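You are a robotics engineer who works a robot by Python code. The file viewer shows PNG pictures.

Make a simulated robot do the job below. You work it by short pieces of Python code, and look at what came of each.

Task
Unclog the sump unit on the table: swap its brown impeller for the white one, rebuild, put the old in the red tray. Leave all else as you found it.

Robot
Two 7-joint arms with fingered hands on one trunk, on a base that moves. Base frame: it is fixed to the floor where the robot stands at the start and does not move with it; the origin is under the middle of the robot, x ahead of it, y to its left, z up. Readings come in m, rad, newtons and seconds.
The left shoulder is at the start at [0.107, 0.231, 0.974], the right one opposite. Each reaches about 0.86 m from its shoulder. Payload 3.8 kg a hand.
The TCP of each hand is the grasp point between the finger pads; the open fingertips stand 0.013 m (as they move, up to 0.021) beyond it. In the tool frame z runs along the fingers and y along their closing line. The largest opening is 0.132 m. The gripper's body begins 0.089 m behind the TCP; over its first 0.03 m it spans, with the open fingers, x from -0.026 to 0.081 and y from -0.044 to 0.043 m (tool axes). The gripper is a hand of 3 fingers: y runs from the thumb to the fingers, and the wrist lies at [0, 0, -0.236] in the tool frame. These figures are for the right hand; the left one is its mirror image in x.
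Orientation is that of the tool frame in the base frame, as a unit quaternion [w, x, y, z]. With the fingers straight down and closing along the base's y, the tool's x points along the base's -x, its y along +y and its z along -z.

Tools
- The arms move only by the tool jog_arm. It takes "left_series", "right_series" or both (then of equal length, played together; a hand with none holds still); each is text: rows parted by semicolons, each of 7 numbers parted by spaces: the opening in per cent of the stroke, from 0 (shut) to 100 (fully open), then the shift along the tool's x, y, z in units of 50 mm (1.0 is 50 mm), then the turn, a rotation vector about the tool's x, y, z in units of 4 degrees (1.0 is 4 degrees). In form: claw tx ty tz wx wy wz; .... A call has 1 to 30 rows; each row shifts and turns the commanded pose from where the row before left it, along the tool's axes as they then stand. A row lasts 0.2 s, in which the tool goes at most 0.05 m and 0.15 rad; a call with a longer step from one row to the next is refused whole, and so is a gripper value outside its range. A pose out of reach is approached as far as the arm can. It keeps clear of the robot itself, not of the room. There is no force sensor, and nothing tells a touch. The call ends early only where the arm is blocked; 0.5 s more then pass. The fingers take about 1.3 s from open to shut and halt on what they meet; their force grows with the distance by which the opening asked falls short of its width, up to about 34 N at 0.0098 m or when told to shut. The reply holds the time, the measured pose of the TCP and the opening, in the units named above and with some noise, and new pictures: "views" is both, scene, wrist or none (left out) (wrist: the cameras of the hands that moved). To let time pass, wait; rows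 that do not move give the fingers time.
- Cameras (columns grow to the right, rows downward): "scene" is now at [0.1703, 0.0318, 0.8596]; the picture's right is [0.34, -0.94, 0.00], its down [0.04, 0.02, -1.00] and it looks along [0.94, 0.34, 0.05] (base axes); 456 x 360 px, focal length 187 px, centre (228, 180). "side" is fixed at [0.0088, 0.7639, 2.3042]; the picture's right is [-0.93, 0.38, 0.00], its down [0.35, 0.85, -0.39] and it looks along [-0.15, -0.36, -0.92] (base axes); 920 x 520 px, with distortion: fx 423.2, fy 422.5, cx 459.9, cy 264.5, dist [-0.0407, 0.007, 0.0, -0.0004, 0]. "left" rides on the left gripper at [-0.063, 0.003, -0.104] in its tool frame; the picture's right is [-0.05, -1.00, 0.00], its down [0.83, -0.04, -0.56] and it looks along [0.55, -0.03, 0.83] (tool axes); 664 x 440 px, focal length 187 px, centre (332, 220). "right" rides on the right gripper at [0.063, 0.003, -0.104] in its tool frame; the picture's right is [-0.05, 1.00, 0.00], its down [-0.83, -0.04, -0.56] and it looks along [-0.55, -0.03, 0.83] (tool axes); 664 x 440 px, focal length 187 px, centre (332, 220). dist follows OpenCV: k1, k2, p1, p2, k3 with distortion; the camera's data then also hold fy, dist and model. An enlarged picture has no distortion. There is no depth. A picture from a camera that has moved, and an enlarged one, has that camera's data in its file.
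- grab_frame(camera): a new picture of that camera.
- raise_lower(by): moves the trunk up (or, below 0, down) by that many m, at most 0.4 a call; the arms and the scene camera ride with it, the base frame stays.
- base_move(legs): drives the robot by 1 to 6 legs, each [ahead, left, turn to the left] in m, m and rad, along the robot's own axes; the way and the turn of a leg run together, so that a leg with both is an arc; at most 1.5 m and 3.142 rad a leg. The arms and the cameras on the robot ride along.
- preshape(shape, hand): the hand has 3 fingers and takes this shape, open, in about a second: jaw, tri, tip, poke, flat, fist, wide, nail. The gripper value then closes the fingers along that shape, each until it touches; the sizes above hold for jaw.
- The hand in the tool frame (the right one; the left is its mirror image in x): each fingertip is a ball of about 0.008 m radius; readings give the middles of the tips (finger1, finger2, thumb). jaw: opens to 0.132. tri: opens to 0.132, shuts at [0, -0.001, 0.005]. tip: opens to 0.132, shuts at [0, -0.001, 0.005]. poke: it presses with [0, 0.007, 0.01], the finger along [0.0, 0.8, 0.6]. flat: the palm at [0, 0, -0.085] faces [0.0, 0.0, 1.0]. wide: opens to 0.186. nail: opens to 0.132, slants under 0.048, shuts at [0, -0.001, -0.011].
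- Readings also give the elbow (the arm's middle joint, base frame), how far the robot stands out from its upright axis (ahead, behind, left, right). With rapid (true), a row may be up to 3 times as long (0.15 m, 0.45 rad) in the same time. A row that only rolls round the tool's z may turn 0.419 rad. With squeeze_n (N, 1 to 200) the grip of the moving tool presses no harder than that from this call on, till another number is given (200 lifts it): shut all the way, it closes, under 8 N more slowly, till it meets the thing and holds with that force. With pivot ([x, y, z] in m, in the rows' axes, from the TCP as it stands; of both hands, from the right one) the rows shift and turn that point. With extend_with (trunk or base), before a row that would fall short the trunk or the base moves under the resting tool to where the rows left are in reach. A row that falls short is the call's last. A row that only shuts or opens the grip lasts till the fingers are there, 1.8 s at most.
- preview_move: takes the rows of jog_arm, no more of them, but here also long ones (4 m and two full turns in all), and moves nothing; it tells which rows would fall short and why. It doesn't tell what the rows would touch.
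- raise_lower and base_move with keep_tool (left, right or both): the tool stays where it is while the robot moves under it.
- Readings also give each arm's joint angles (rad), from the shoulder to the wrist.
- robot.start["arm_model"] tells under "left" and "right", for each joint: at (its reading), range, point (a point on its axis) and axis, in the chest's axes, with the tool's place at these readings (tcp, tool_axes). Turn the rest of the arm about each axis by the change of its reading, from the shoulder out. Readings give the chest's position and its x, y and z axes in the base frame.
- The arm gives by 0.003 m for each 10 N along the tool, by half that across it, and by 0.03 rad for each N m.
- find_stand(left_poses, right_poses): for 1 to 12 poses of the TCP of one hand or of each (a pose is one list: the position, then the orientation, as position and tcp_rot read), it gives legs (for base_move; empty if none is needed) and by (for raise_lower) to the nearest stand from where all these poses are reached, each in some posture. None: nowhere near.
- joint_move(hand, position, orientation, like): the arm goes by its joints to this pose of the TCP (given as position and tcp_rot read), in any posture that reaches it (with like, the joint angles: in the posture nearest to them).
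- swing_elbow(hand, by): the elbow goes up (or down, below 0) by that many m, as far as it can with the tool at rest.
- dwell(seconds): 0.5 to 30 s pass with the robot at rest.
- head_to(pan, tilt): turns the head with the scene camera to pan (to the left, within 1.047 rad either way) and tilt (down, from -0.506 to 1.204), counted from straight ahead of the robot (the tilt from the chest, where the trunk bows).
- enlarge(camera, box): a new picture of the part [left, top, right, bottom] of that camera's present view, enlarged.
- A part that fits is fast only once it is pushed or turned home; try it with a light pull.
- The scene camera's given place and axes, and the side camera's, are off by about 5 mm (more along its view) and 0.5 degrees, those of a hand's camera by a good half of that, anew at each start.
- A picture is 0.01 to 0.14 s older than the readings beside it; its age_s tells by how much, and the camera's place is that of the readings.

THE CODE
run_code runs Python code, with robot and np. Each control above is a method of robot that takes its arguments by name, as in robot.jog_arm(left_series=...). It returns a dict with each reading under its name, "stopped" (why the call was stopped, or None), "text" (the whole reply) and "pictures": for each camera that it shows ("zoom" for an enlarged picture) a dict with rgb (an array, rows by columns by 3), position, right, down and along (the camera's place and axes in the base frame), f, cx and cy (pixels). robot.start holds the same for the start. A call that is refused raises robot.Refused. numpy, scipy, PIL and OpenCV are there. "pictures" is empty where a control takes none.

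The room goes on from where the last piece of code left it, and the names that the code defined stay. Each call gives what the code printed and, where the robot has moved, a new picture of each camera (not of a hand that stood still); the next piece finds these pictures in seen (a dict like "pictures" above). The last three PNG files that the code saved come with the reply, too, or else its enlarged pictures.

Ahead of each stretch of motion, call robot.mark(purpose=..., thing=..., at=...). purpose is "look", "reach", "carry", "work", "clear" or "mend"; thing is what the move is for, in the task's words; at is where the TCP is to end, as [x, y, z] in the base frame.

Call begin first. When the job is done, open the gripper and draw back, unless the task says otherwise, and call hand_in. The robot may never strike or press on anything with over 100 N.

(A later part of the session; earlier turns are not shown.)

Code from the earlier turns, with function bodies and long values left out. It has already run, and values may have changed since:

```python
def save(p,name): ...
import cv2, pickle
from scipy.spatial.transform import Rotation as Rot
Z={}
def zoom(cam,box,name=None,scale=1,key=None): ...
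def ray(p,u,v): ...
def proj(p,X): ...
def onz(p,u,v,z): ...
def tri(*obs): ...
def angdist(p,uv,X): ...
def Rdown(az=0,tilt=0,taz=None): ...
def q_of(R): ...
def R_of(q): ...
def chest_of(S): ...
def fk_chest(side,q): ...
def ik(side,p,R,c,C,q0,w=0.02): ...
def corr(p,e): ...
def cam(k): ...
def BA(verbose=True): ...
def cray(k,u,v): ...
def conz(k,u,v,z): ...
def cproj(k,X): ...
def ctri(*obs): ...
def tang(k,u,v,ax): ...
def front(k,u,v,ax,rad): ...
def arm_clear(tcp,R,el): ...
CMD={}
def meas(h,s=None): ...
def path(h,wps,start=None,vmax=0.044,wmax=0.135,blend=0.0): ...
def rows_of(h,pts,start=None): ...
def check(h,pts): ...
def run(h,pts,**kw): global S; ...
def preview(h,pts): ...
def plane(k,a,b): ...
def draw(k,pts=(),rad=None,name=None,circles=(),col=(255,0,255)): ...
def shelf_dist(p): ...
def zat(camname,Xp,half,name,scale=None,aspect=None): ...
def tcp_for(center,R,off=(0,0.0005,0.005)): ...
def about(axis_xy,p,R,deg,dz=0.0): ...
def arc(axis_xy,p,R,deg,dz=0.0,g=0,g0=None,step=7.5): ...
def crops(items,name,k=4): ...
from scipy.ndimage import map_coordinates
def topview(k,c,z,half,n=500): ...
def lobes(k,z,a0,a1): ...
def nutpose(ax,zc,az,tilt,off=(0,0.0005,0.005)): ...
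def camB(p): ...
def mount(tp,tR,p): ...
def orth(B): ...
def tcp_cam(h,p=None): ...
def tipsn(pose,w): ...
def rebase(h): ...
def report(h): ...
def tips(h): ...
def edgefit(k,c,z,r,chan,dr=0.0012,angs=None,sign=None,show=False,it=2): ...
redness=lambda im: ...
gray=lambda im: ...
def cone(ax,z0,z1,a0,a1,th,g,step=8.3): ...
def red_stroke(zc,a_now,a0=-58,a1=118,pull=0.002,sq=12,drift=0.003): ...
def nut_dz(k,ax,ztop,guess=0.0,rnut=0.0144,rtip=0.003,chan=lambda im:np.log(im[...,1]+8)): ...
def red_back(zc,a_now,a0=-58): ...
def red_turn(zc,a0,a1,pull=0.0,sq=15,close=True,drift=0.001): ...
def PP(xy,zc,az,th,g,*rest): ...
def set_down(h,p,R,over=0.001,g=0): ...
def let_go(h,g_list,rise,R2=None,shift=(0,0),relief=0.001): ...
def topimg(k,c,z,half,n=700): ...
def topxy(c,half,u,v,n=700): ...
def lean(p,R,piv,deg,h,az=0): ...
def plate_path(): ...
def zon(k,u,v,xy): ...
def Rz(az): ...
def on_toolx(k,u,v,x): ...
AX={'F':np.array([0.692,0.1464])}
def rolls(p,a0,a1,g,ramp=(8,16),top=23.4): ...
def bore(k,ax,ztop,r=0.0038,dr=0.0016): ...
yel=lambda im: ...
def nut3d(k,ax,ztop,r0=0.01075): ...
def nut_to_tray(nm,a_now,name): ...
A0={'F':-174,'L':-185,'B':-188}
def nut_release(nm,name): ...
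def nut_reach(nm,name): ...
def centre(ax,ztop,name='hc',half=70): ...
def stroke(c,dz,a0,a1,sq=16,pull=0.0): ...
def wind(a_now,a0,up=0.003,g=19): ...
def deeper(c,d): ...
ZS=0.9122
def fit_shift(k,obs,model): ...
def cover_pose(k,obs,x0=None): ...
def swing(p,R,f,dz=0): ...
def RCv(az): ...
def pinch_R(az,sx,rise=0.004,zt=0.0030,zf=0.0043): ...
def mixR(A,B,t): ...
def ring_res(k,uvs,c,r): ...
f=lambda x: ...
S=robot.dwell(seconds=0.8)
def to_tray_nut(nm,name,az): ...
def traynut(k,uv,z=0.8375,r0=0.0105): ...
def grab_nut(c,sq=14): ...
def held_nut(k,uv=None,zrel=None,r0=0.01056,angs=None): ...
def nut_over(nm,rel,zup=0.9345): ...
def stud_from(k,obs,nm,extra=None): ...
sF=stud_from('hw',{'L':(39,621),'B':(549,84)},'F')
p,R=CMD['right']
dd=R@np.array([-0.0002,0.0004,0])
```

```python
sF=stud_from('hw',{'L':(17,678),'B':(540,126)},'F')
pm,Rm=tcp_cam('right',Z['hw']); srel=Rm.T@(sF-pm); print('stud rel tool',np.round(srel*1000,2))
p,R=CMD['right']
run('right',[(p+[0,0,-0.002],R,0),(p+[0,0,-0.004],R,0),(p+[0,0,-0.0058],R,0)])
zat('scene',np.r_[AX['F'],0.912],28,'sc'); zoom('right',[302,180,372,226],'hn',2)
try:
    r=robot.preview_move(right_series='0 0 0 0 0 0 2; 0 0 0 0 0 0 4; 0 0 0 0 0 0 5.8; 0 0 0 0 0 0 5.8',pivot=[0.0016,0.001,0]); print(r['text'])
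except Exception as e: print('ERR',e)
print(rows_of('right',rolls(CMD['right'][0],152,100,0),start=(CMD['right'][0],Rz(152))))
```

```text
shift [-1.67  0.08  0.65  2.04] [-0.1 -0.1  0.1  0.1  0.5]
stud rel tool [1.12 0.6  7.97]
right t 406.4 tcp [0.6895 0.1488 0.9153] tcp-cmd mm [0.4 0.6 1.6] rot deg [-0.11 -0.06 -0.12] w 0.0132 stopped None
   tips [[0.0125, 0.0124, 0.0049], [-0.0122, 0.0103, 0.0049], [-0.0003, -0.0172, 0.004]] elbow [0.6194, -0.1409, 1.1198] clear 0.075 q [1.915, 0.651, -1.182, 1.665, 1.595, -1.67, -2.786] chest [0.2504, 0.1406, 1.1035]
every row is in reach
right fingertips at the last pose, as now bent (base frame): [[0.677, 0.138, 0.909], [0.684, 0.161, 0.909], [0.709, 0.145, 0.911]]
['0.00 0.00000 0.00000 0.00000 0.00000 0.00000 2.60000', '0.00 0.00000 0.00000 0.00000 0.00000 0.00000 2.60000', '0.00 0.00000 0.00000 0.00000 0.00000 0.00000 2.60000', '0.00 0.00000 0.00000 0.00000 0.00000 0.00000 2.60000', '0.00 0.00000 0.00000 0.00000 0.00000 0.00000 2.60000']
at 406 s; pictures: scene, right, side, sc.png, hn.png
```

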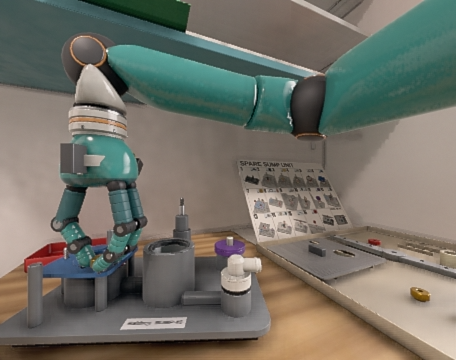

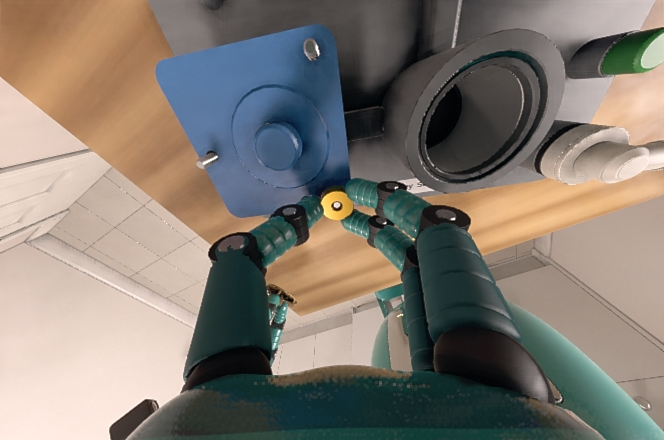

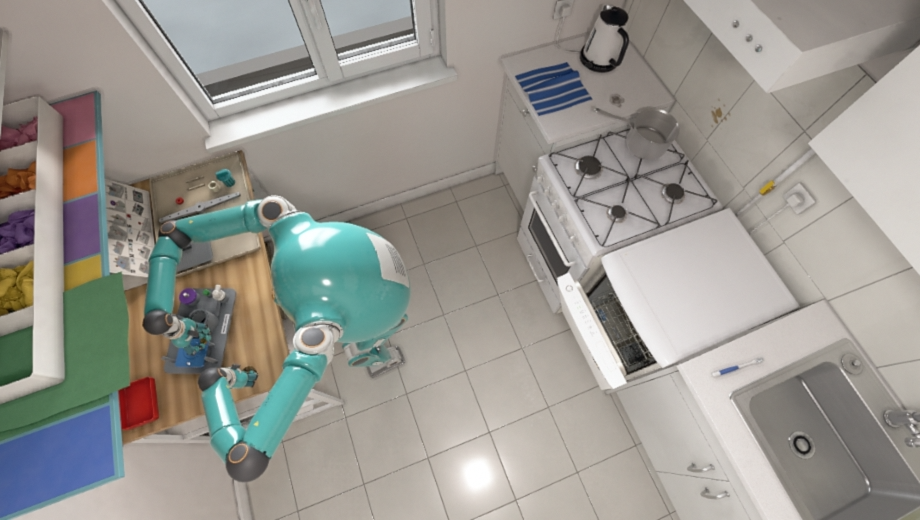

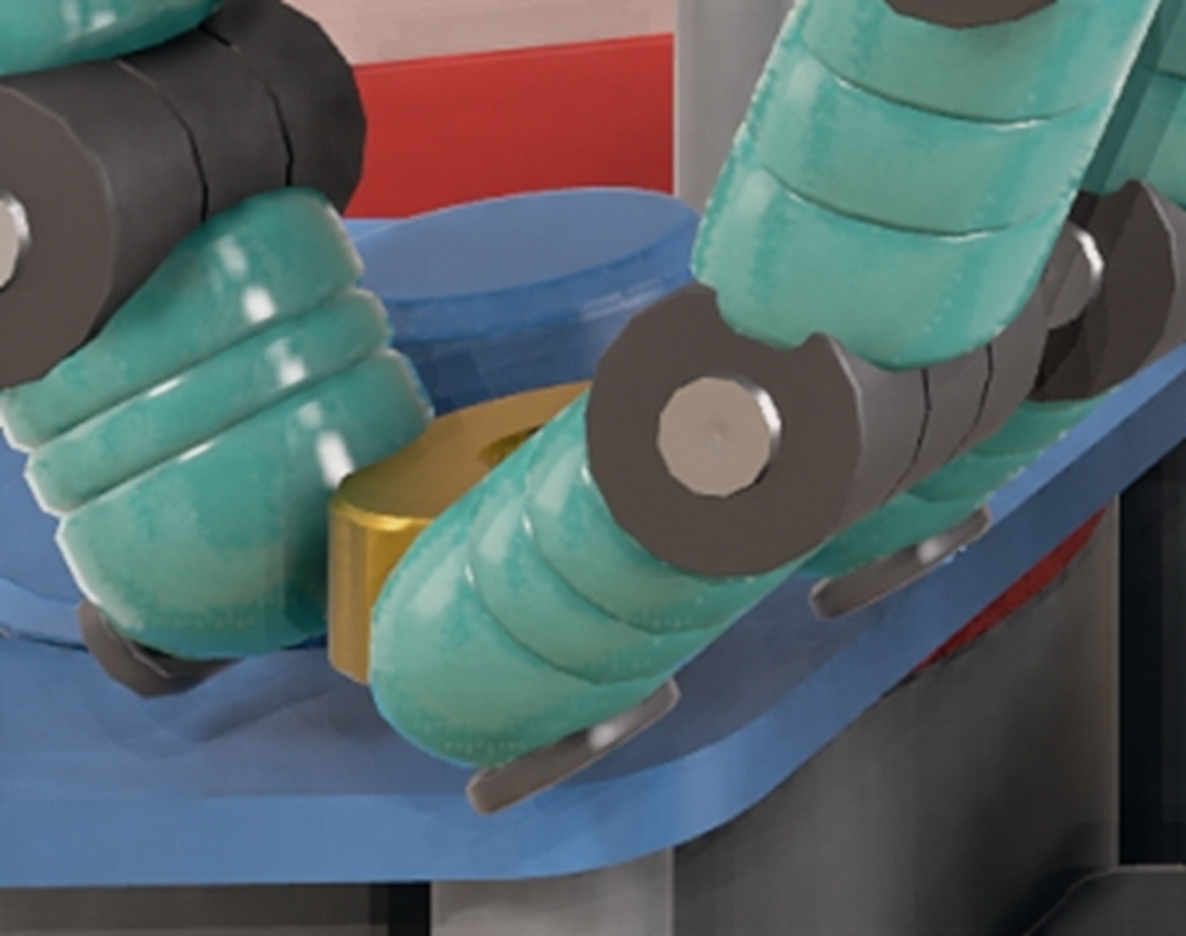

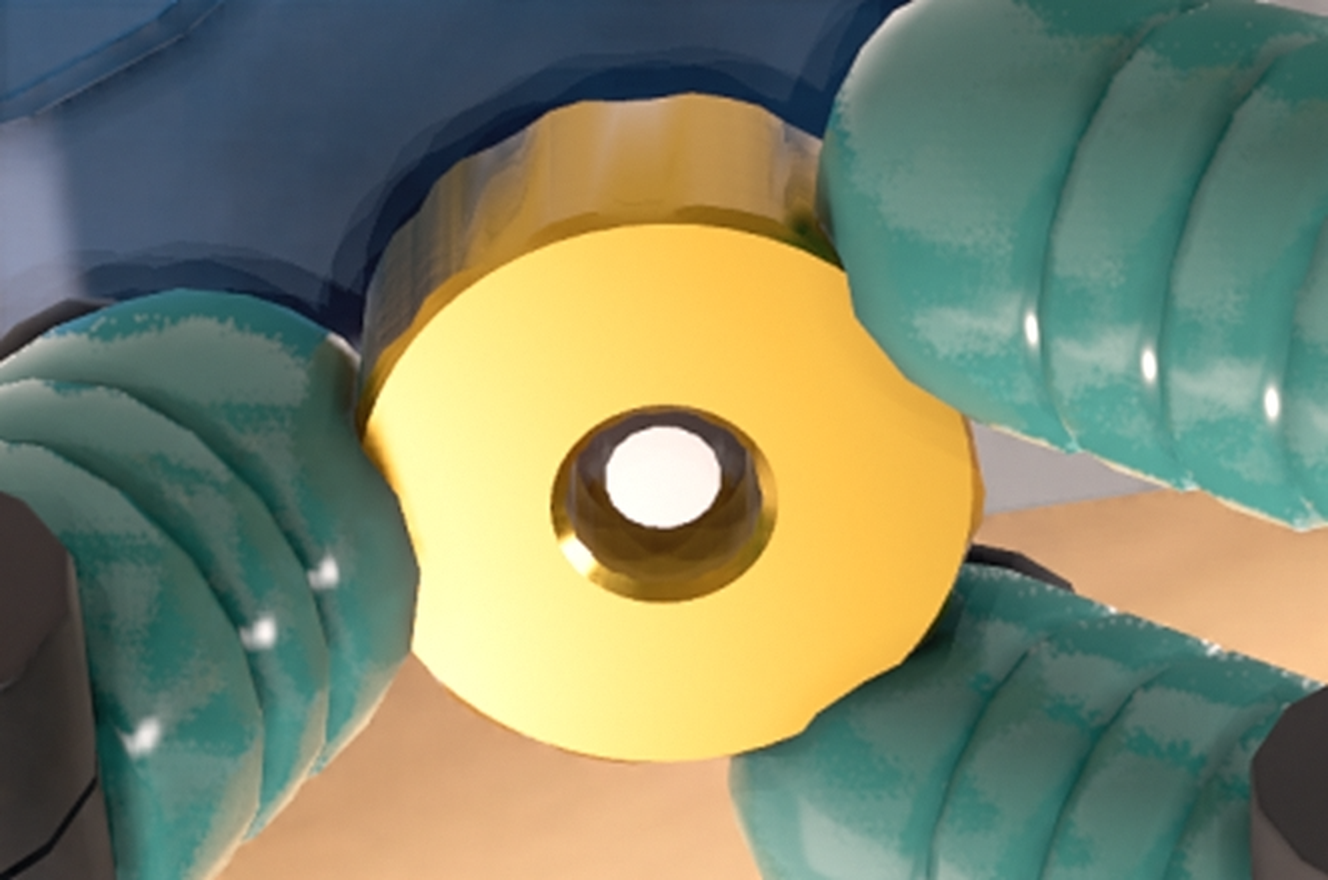

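```python
def roll_piv(piv,a0,a1,**kw):
    global S
    p,R=CMD['right']; pts=rolls(p,a0,a1,0); rows=rows_of('right',pts,start=(p,Rz(a0)))
    S=robot.jog_arm(right_series='; '.join(rows),pivot=[float(piv[0]),float(piv[1]),0.0],**kw)
    R1=Rot.from_euler('z',a1-a0,degrees=True).as_matrix()@R; v=np.r_[piv[:2],0]
    CMD['right']=(p+R@v-R1@v,R1); report('right')
    if S['stopped']: print(S['text'])
def nutpic(name='hn'): zoom('right',[302,180,372,226],name,2)
robot.mark(purpose="work",thing="first brass nut",at=[0.6915,0.147,0.9145])
roll_piv((0.0014,0.0005),152,-174); nutpic(); zat('scene',np.r_[AX['F'],0.912],28,'sc')
```

```text
right t 410.1 tcp [0.6892 0.1476 0.9149] tcp-cmd mm [0.7 0.1 1.2] rot deg [ 0.03 -0.11  0.01] w 0.0142 stopped None
   tips [[0.0119, 0.0138, 0.0045], [-0.0121, 0.0096, 0.0038], [0.0001, -0.0154, 0.0039]] elbow [0.6174, -0.1435, 1.1361] clear 0.075 q [1.953, 0.672, -1.248, 1.67, 1.634, -1.613, 2.901] chest [0.2501, 0.1406, 1.1044]
at 410 s; pictures: scene, right, side, hn.png, sc.png
```

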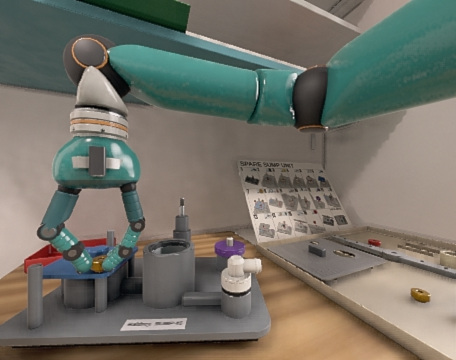

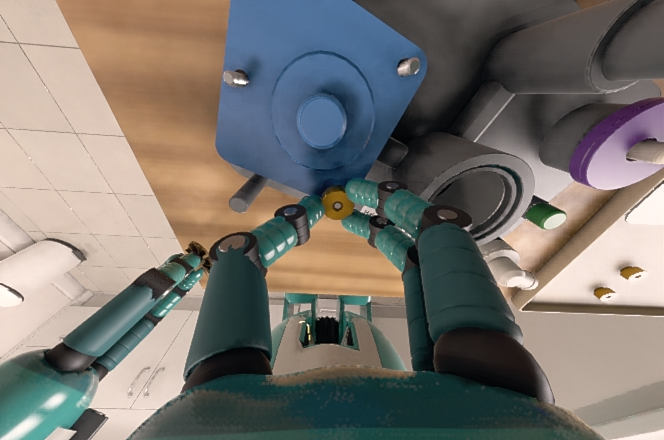

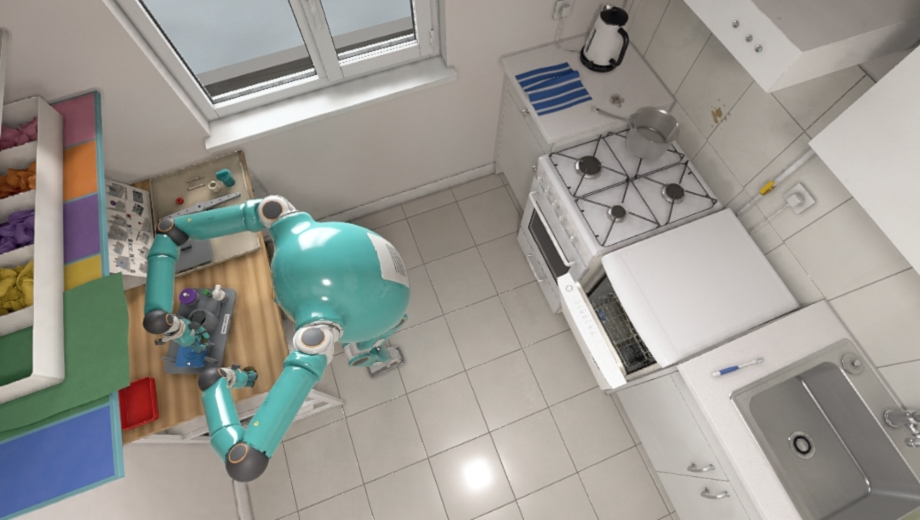

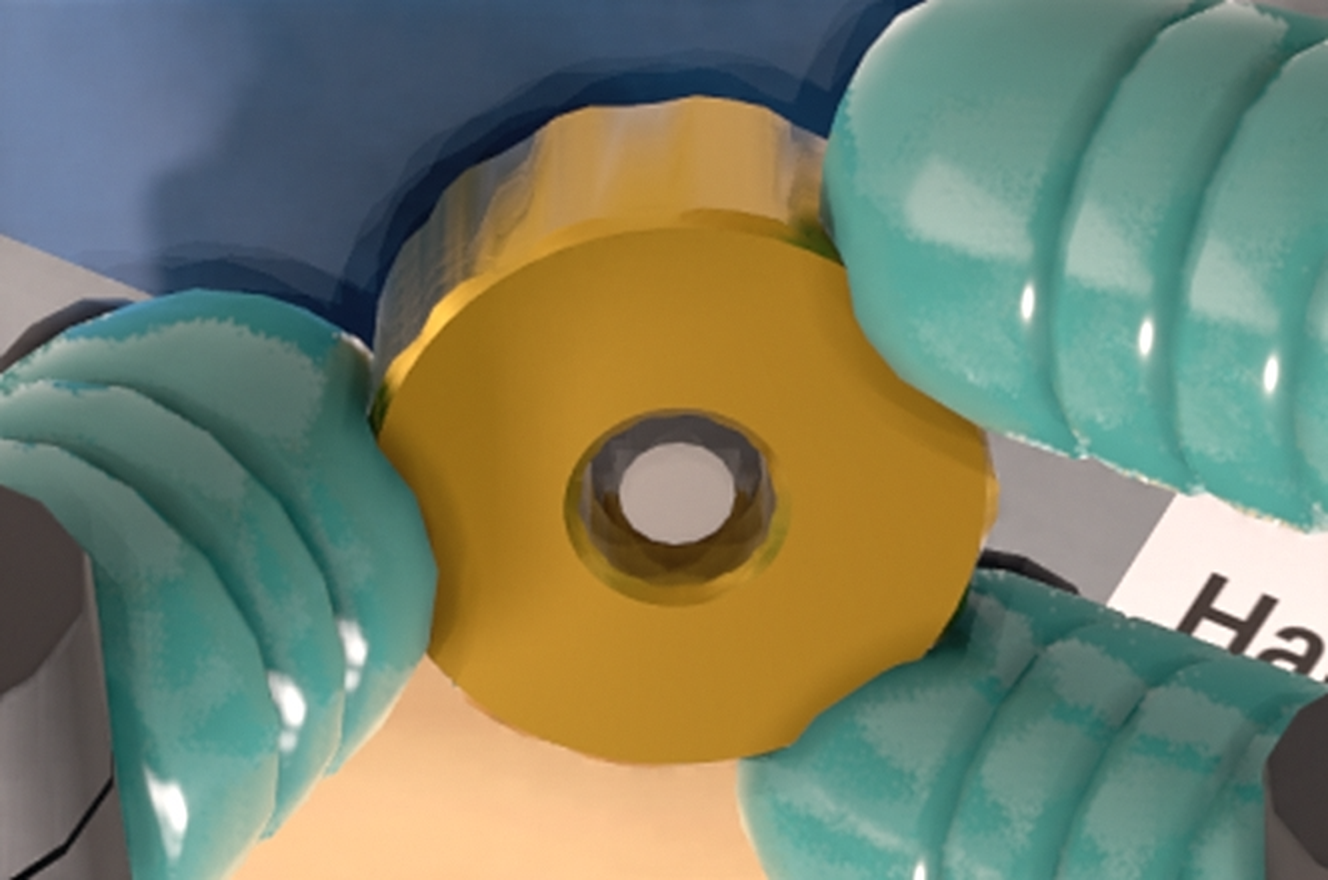

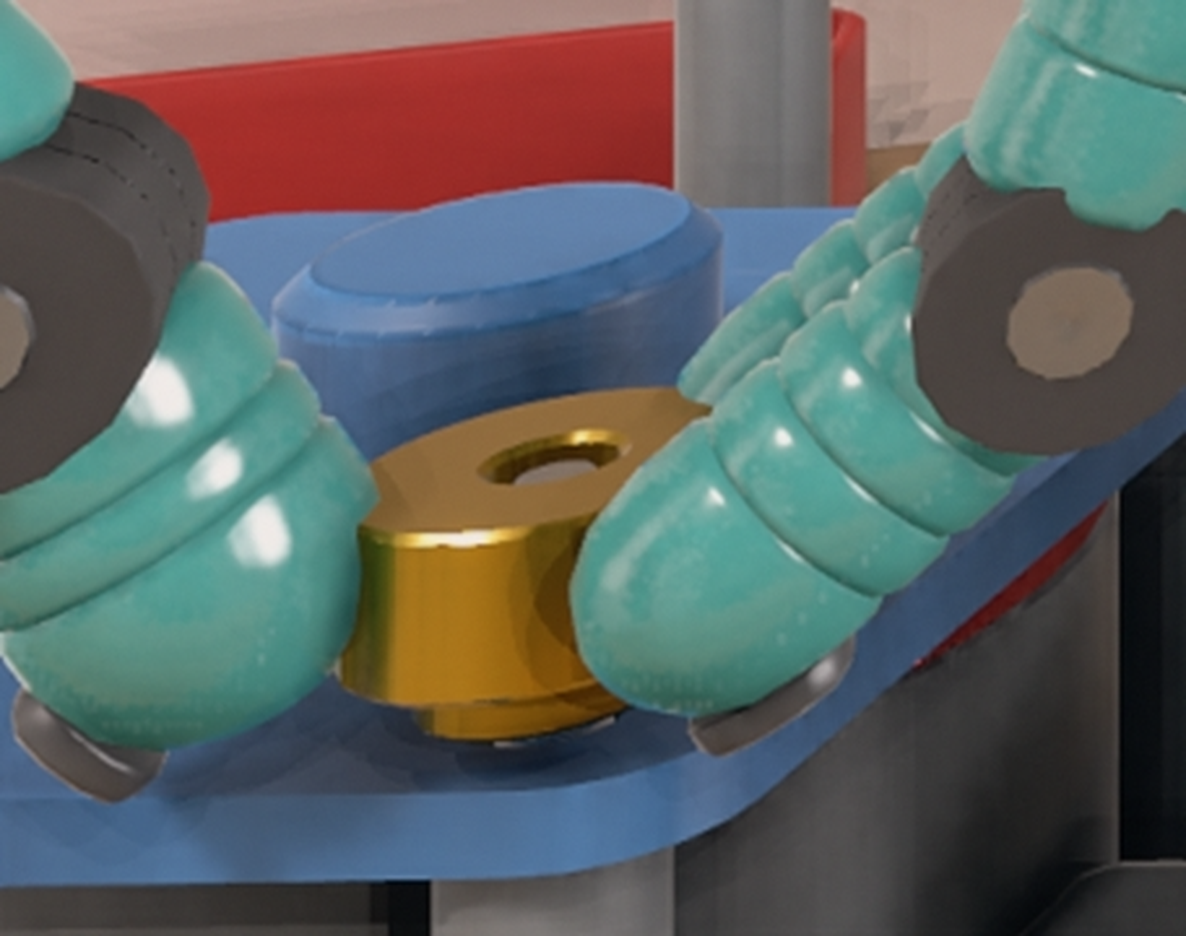

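```python
def wind_c(a_now,a1,piv=(0,0),up=0.003,g=19):
    p,R=CMD['right']; q=p+R@np.r_[piv[:2],0]+[0,0,up]; s=np.sign(a1-a_now)
    CMD['right']=(p,Rz(a_now))
    ok=run('right',[(p,Rz(a_now),g),(q,Rz(a_now+s*8),g)]+rolls(q,a_now+s*8,a1,g,ramp=(18,))); assert ok
def tighten(nm,above,sq=16,piv=(0,0),turn=326,name='hn'):
    "above: nut top minus stud tip (m) before the stroke"
    a0=A0[nm]; a1=a0+326
    wind_c(CUR[0],a1,piv)
    c=centre(AX[nm],ZS+above)
    if nm=='B': c=deeper(c,0.0013)
    stroke(c,0.0027-above,a1,a1-turn,sq); CUR[0]=a1-turn; nutpic(name)
CUR=[-174]
tighten('F',0.001,piv=(0.0014,0.0005)); zat('scene',np.r_[AX['F'],0.912],28,'sc')
```

```text
right t 414.6 tcp [0.6904 0.1464 0.9179] tcp-cmd mm [ 0.4 -0.8  1.1] rot deg [ 0.31 -0.19 -0.24] w 0.0247 stopped None
   tips [[0.0121, 0.0209, 0.0045], [-0.0119, 0.0206, 0.0066], [0.0008, -0.0218, 0.0046]] elbow [0.618, -0.1411, 1.1202] clear 0.072 q [1.904, 0.653, -1.173, 1.662, 1.592, -1.674, -2.796] chest [0.2503, 0.1402, 1.1061]
nut [0.6759 0.1669 0.9187] nut-tcp mm [-14.5  20.6   0.8] fit 0.22
Traceback (most recent call last):
  File "code168", line 13, in <module>
    tighten('F',0.001,piv=(0.0014,0.0005)); zat('scene',np.r_[AX['F'],0.912],28,'sc')
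    ~~~~~~~^^^^^^^^^^^^^^^^^^^^^^^^^^^^^^^
  File "code168", line 9, in tighten
    c=centre(AX[nm],ZS+above)
  File "code95", line 7, in centre
    assert np.linalg.norm(c[:2]-ax[:2])<0.007 and abs(c[2]-ztop)<0.004
           ^^^^^^^^^^^^^^^^^^^^^^^^^^^^^^^^^^^^^^^^^^^^^^^^^^^^^^^^^^^
AssertionError
at 415 s; pictures: scene, right, side, hc.png
```

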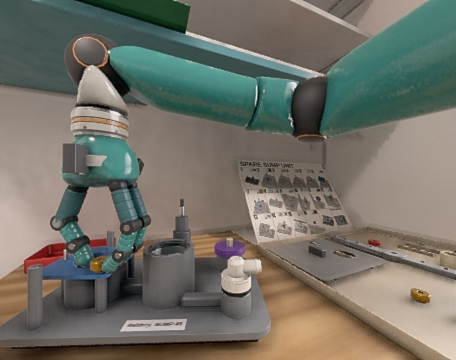

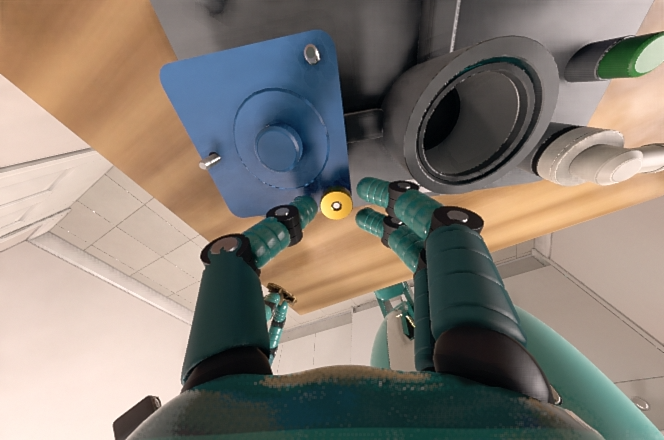

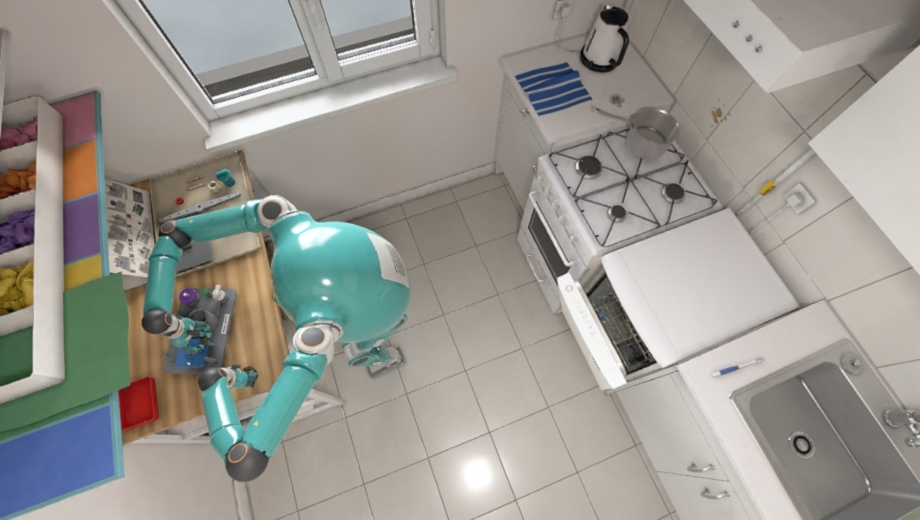

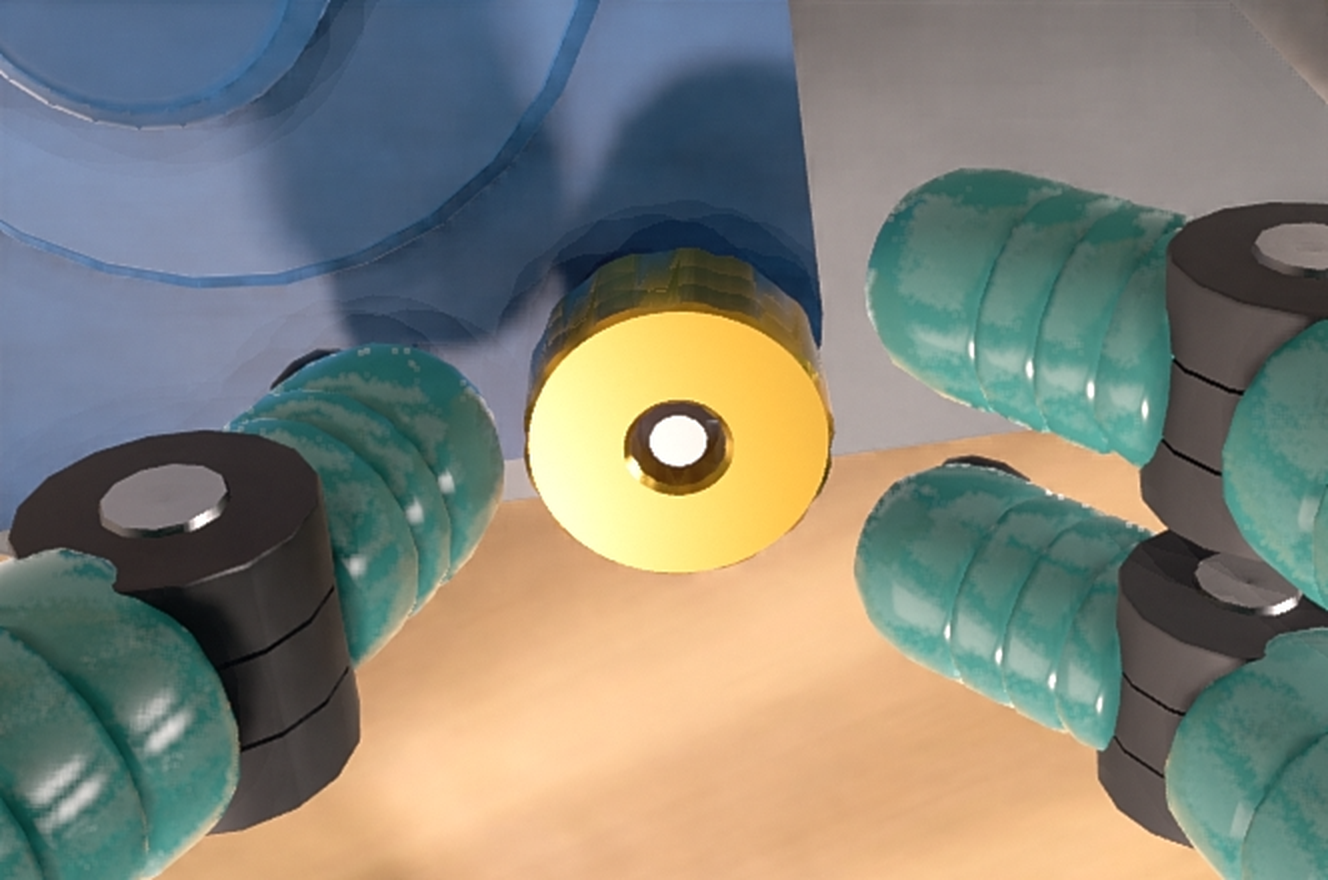

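```python
def face3d(k,xy,z,r0=0.01056,rb=0.00385,span=0.004):
    im=cv2.GaussianBlur(Z[k]['rgb'].astype(np.float32),(0,0),1.3)
    ph=np.radians(np.arange(0,360,5.0)); u=np.c_[np.cos(ph),np.sin(ph)]
    def ring(c,r):
        uv=cproj(k,np.c_[c+r*u,np.full(len(u),z)])-0.5
        return np.stack([map_coordinates(im[...,i],[uv[:,1],uv[:,0]],order=1,mode='nearest') for i in range(3)],1)
    def score(c,s,w):
        a=np.minimum(np.abs(ring(c,r0*s-w)-ring(c,r0*s+w)).sum(1),120).mean()-2*np.abs(ring(c,r0*s-w)-ring(c,r0*s-3*w)).sum(1).mean()
        b=np.minimum(np.abs(ring(c,rb*s+w)-ring(c,rb*s-w)).sum(1),120).mean()-2*np.abs(ring(c,rb*s+w)-ring(c,rb*s+3*w)).sum(1).mean()
        return a+b
    g=np.arange(-span,span+1e-9,0.0005); c0=np.array(xy[:2],float)
    best=max(((score(c0+[a,b],1,0.0005),a,b) for a in g for b in g)); c=c0+best[1:]
    from scipy.optimize import minimize
    x=np.array([0,0,0.])
    for w in (0.0003,0.00015):
        r=minimize(lambda x:-score(c+x[:2]*1e-3,1+x[2]*0.05,w),x,method='Nelder-Mead',options=dict(initial_simplex=x+np.vstack([np.zeros(3),np.eye(3)*0.2]),xatol=0.005,fatol=0.02)); x=r.x
    c=c+x[:2]*1e-3; s=1+x[2]*0.05; o=cam(k)['position']
    return np.r_[c,z],o+(np.r_[c,z]-o)/s,-r.fun
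def centre2(ztop,name='hc',new=True):
    if new:
        pose=tcp_cam('right'); zat('right',np.r_[pose[0][:2],ztop],70,name)
    pose=tcp_cam('right',Z[name]); c,X,sc=face3d(name,pose[0][:2],ztop); CMD['right']=pose
    print('nut at given z, rel tcp mm',np.round((c-pose[0])*1000,1),'by size',np.round((X-pose[0])*1000,1),'score %.0f'%sc,'px',np.round(cproj(name,c)))
    assert sc>60 and np.linalg.norm(X-c)<0.004
    return (c+X)/2
c=centre2(ZS+0.001,new=False); print(c)
```

```text
nut at given z, rel tcp mm [-0.1 -0.2 -4.7] by size [ 0.2 -0.3 -4.2] score 107 px [679. 448.]
[0.6905 0.1461 0.9134]
at 415 s; pictures: none, as the robot has not moved
```

```python
stroke(c,0.0017,152,-174,16); CUR[0]=-174; nutpic()
def tighten(nm,above,sq=16,piv=(0,0),turn=326,name='hn'):
    a0=A0[nm]; a1=a0+326
    wind_c(CUR[0],a1,piv); CUR[0]=a1
    c=centre2(ZS+above)
    stroke(c,0.0027-above,a1,a1-turn,sq); CUR[0]=a1-turn; nutpic(name)
```

```text
right t 419.1 tcp [0.6925 0.1466 0.9152] tcp-cmd mm [2.  0.5 0. ] rot deg [-0.25 -0.06  0.05] w 0.0142 stopped None
   tips [[0.012, 0.009, 0.0052], [-0.0123, 0.0121, 0.0046], [-0.0002, -0.0176, 0.0025]] elbow [0.6143, -0.1409, 1.1324] clear 0.073 q [1.948, 0.663, -1.241, 1.655, 1.627, -1.627, 2.883] chest [0.2513, 0.1403, 1.1052]
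at 419 s; pictures: scene, right, side, hn.png
```

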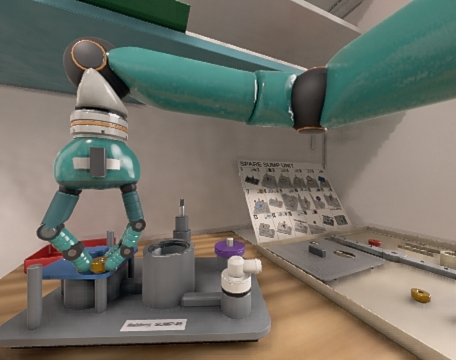

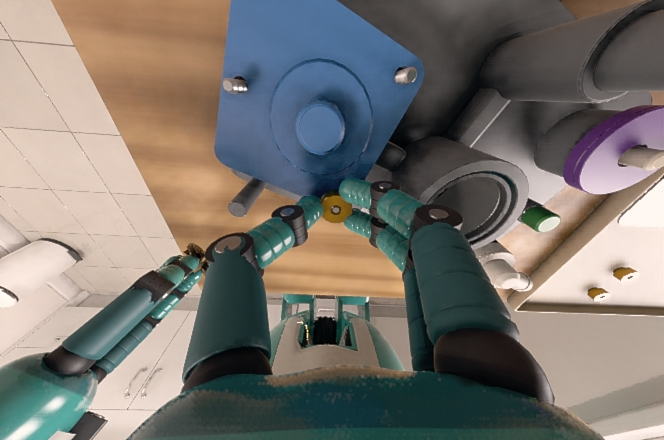

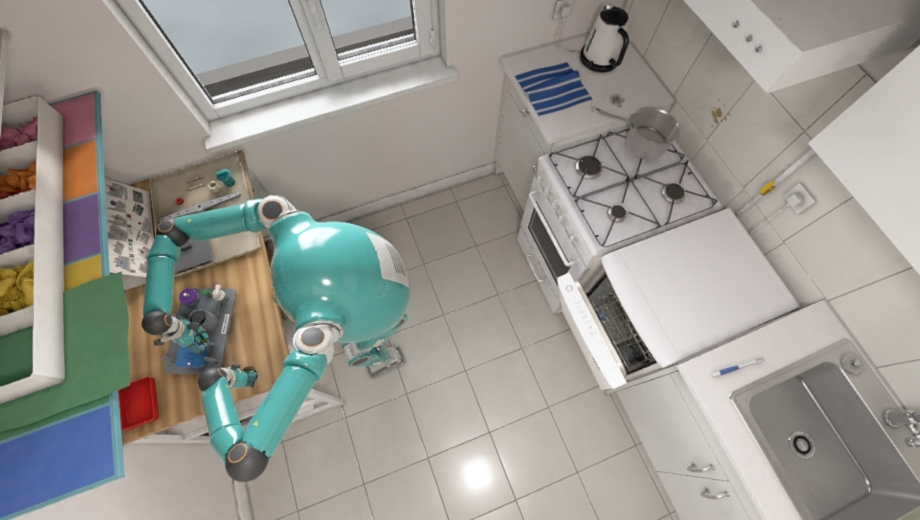

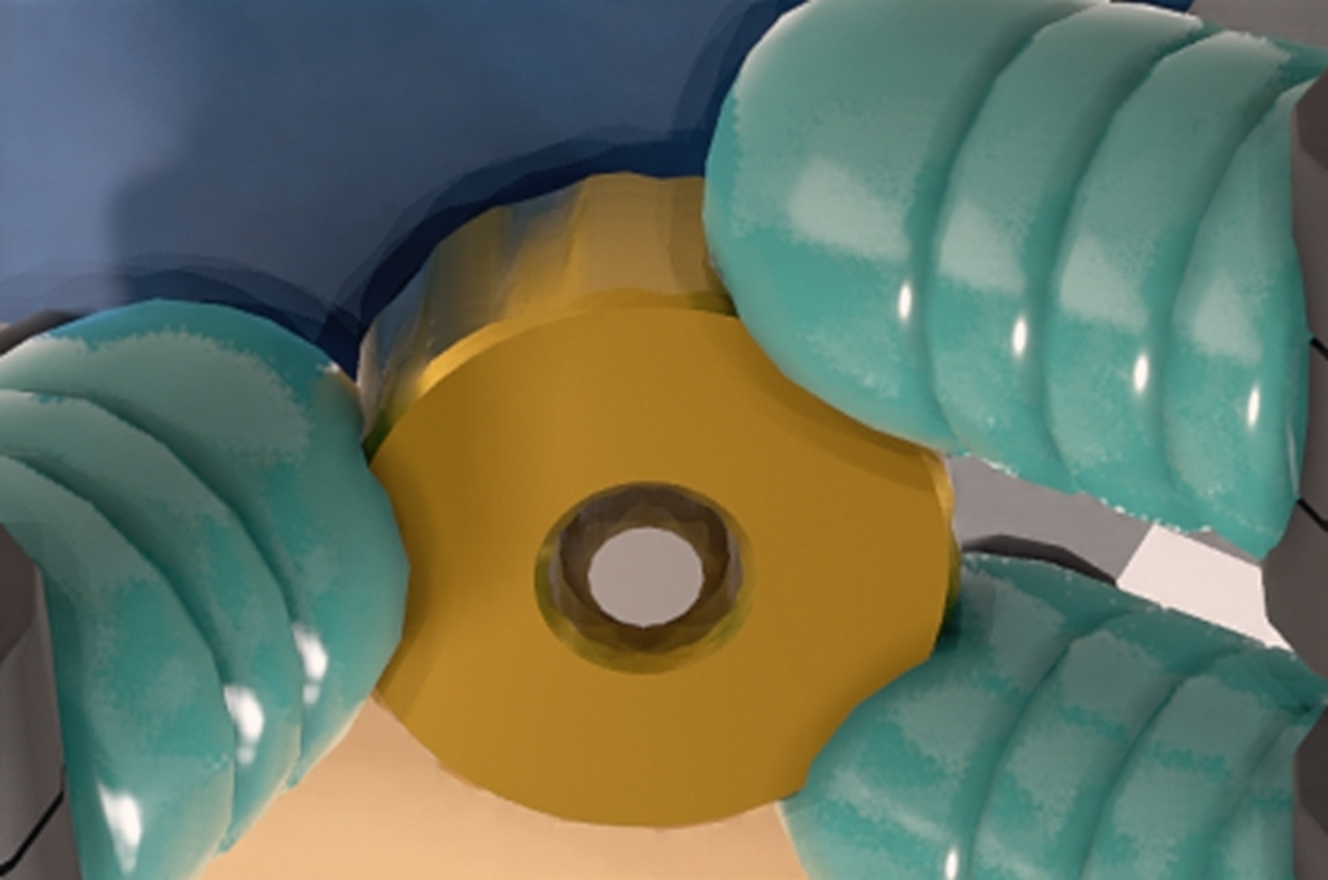

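```python
tighten('F',0.0001,piv=(-0.0003,0)); zat('scene',np.r_[AX['F'],0.912],28,'sc')
```

```text
right t 423.7 tcp [0.6893 0.1473 0.9183] tcp-cmd mm [-0.9  1.2  0.1] rot deg [-0.14 -0.17  0.06] w 0.0251 stopped None
   tips [[0.0127, 0.0197, 0.0055], [-0.0121, 0.0212, 0.0049], [0.0, -0.0212, 0.0039]] elbow [0.6187, -0.1408, 1.1217] clear 0.072 q [1.909, 0.649, -1.168, 1.658, 1.592, -1.686, -2.8] chest [0.2516, 0.139, 1.1036]
nut at given z, rel tcp mm [ 0.2 -0.5 -6. ] by size [ 0.2 -0.5 -6.1] score 109 px [670. 435.]
right t 428.6 tcp [0.6913 0.1456 0.9159] tcp-cmd mm [ 1.8 -1.2  1. ] rot deg [-0.18  0.05  0.12] w 0.0123 stopped None
   tips [[0.0111, 0.0114, 0.0048], [-0.012, 0.0098, 0.0046], [-0.0007, -0.0185, 0.0034]] elbow [0.6184, -0.1437, 1.1314] clear 0.073 q [1.95, 0.668, -1.236, 1.66, 1.63, -1.63, 2.885] chest [0.2517, 0.139, 1.1034]
at 429 s; pictures: scene, side, hc.png, hn.png, sc.png
```

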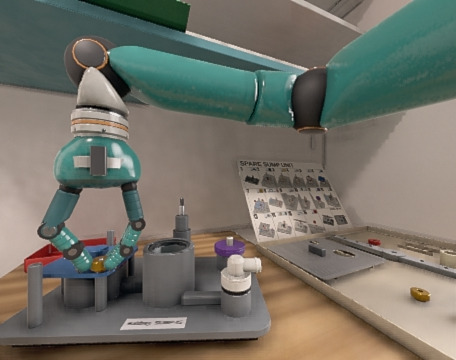

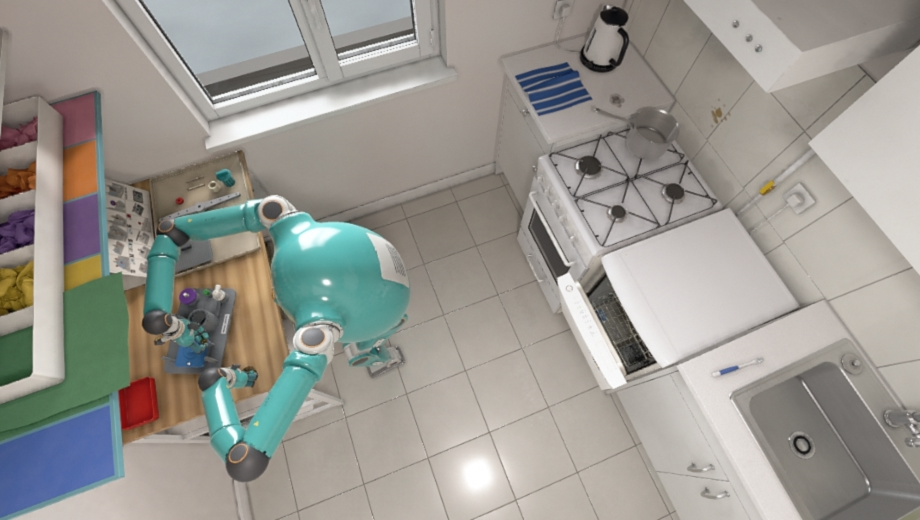

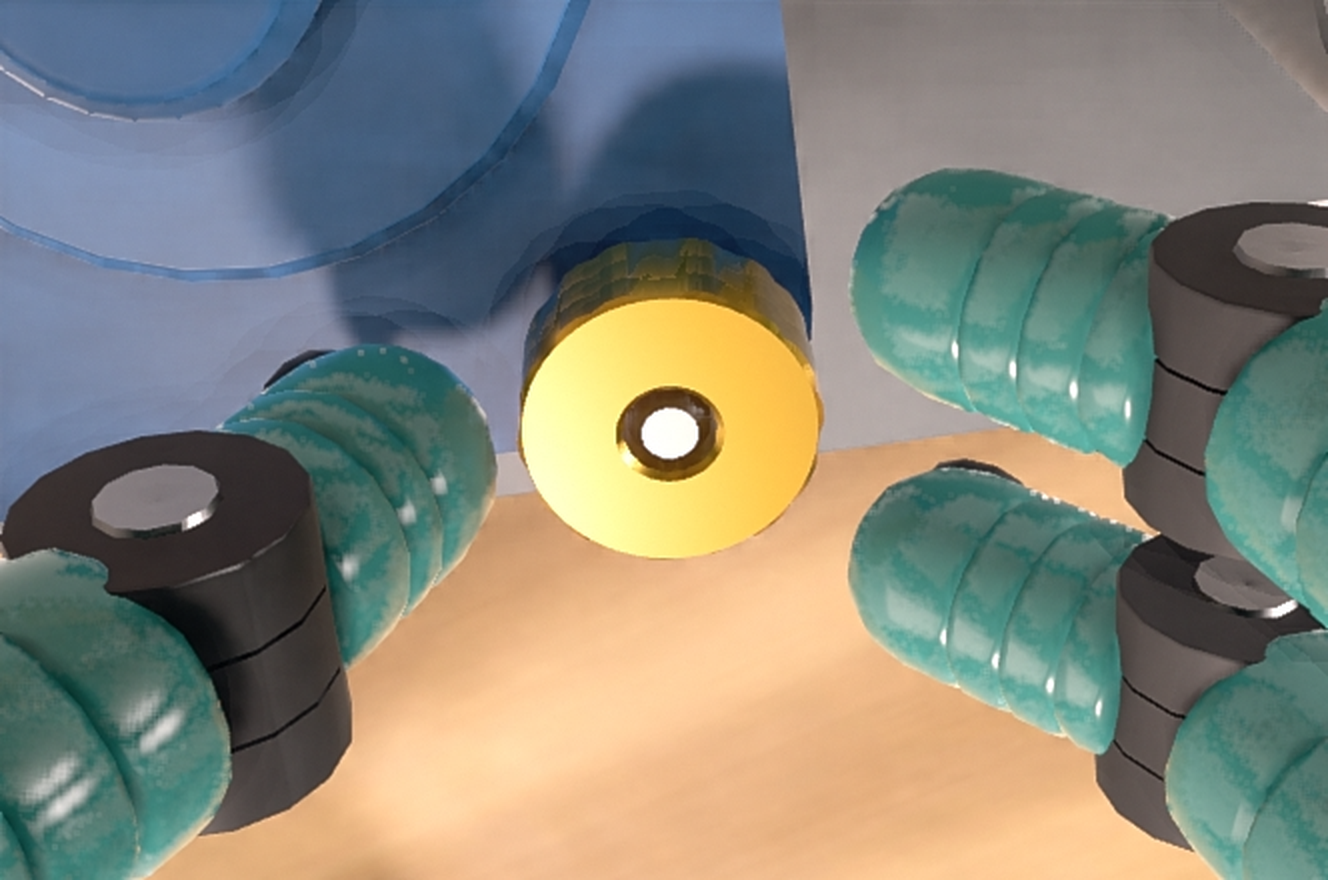

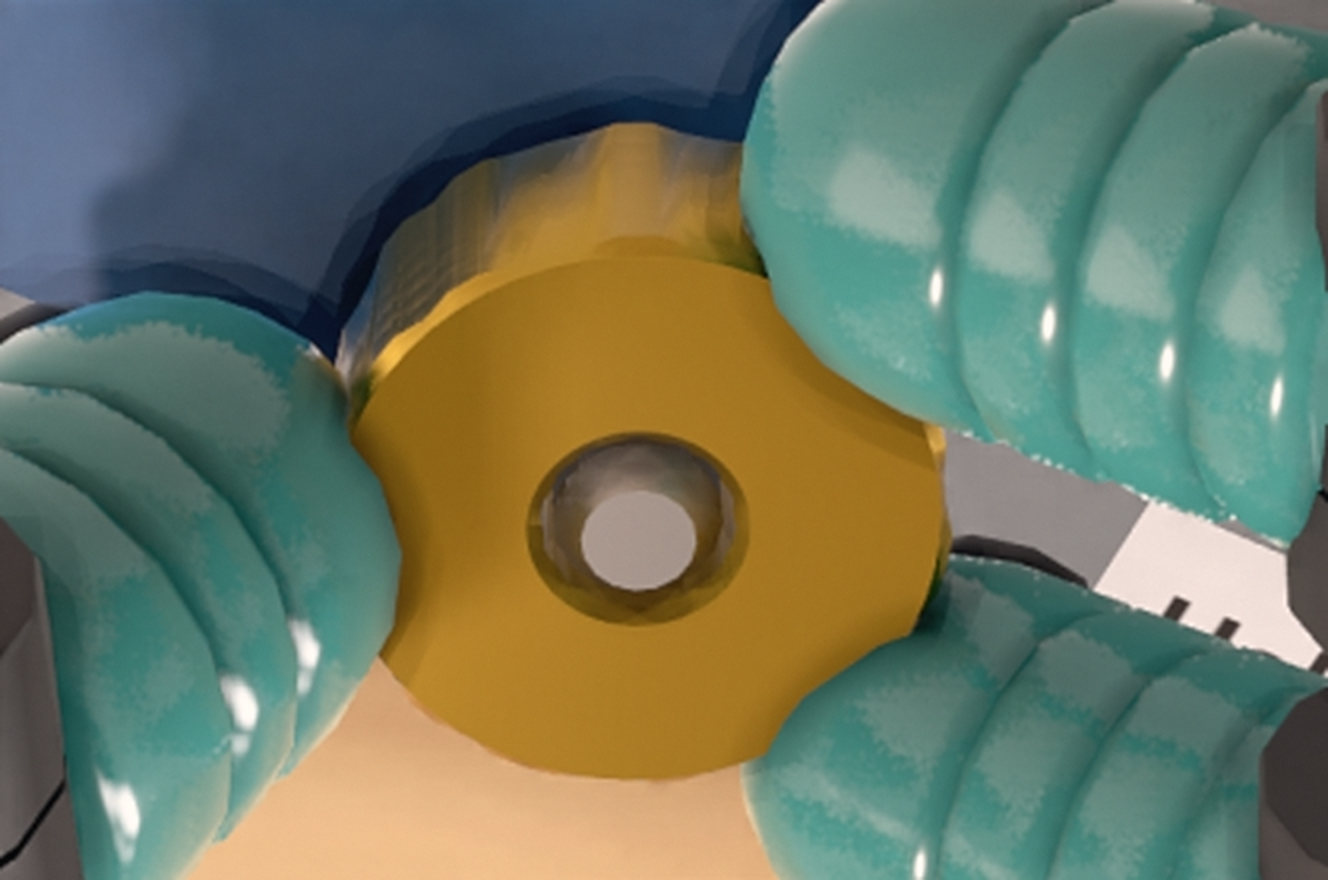

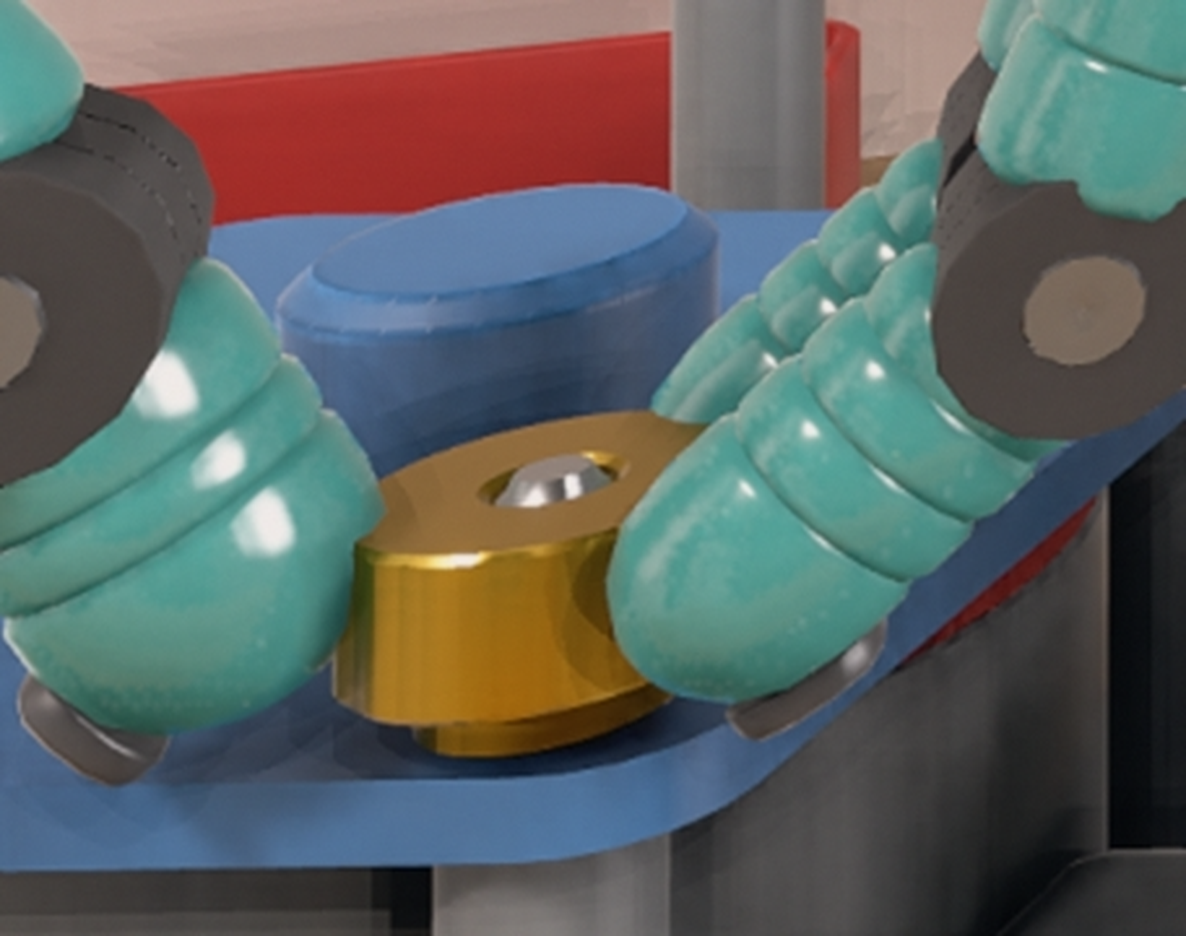

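```python
Z['sc_old']=Z['sc']; zat('scene',np.array([0.725,0.165,0.895]),62,'sc')
zoom('right',[190,0,450,230],'hw',2)
```

```text
at 429 s; pictures: sc.png, hw.png
```

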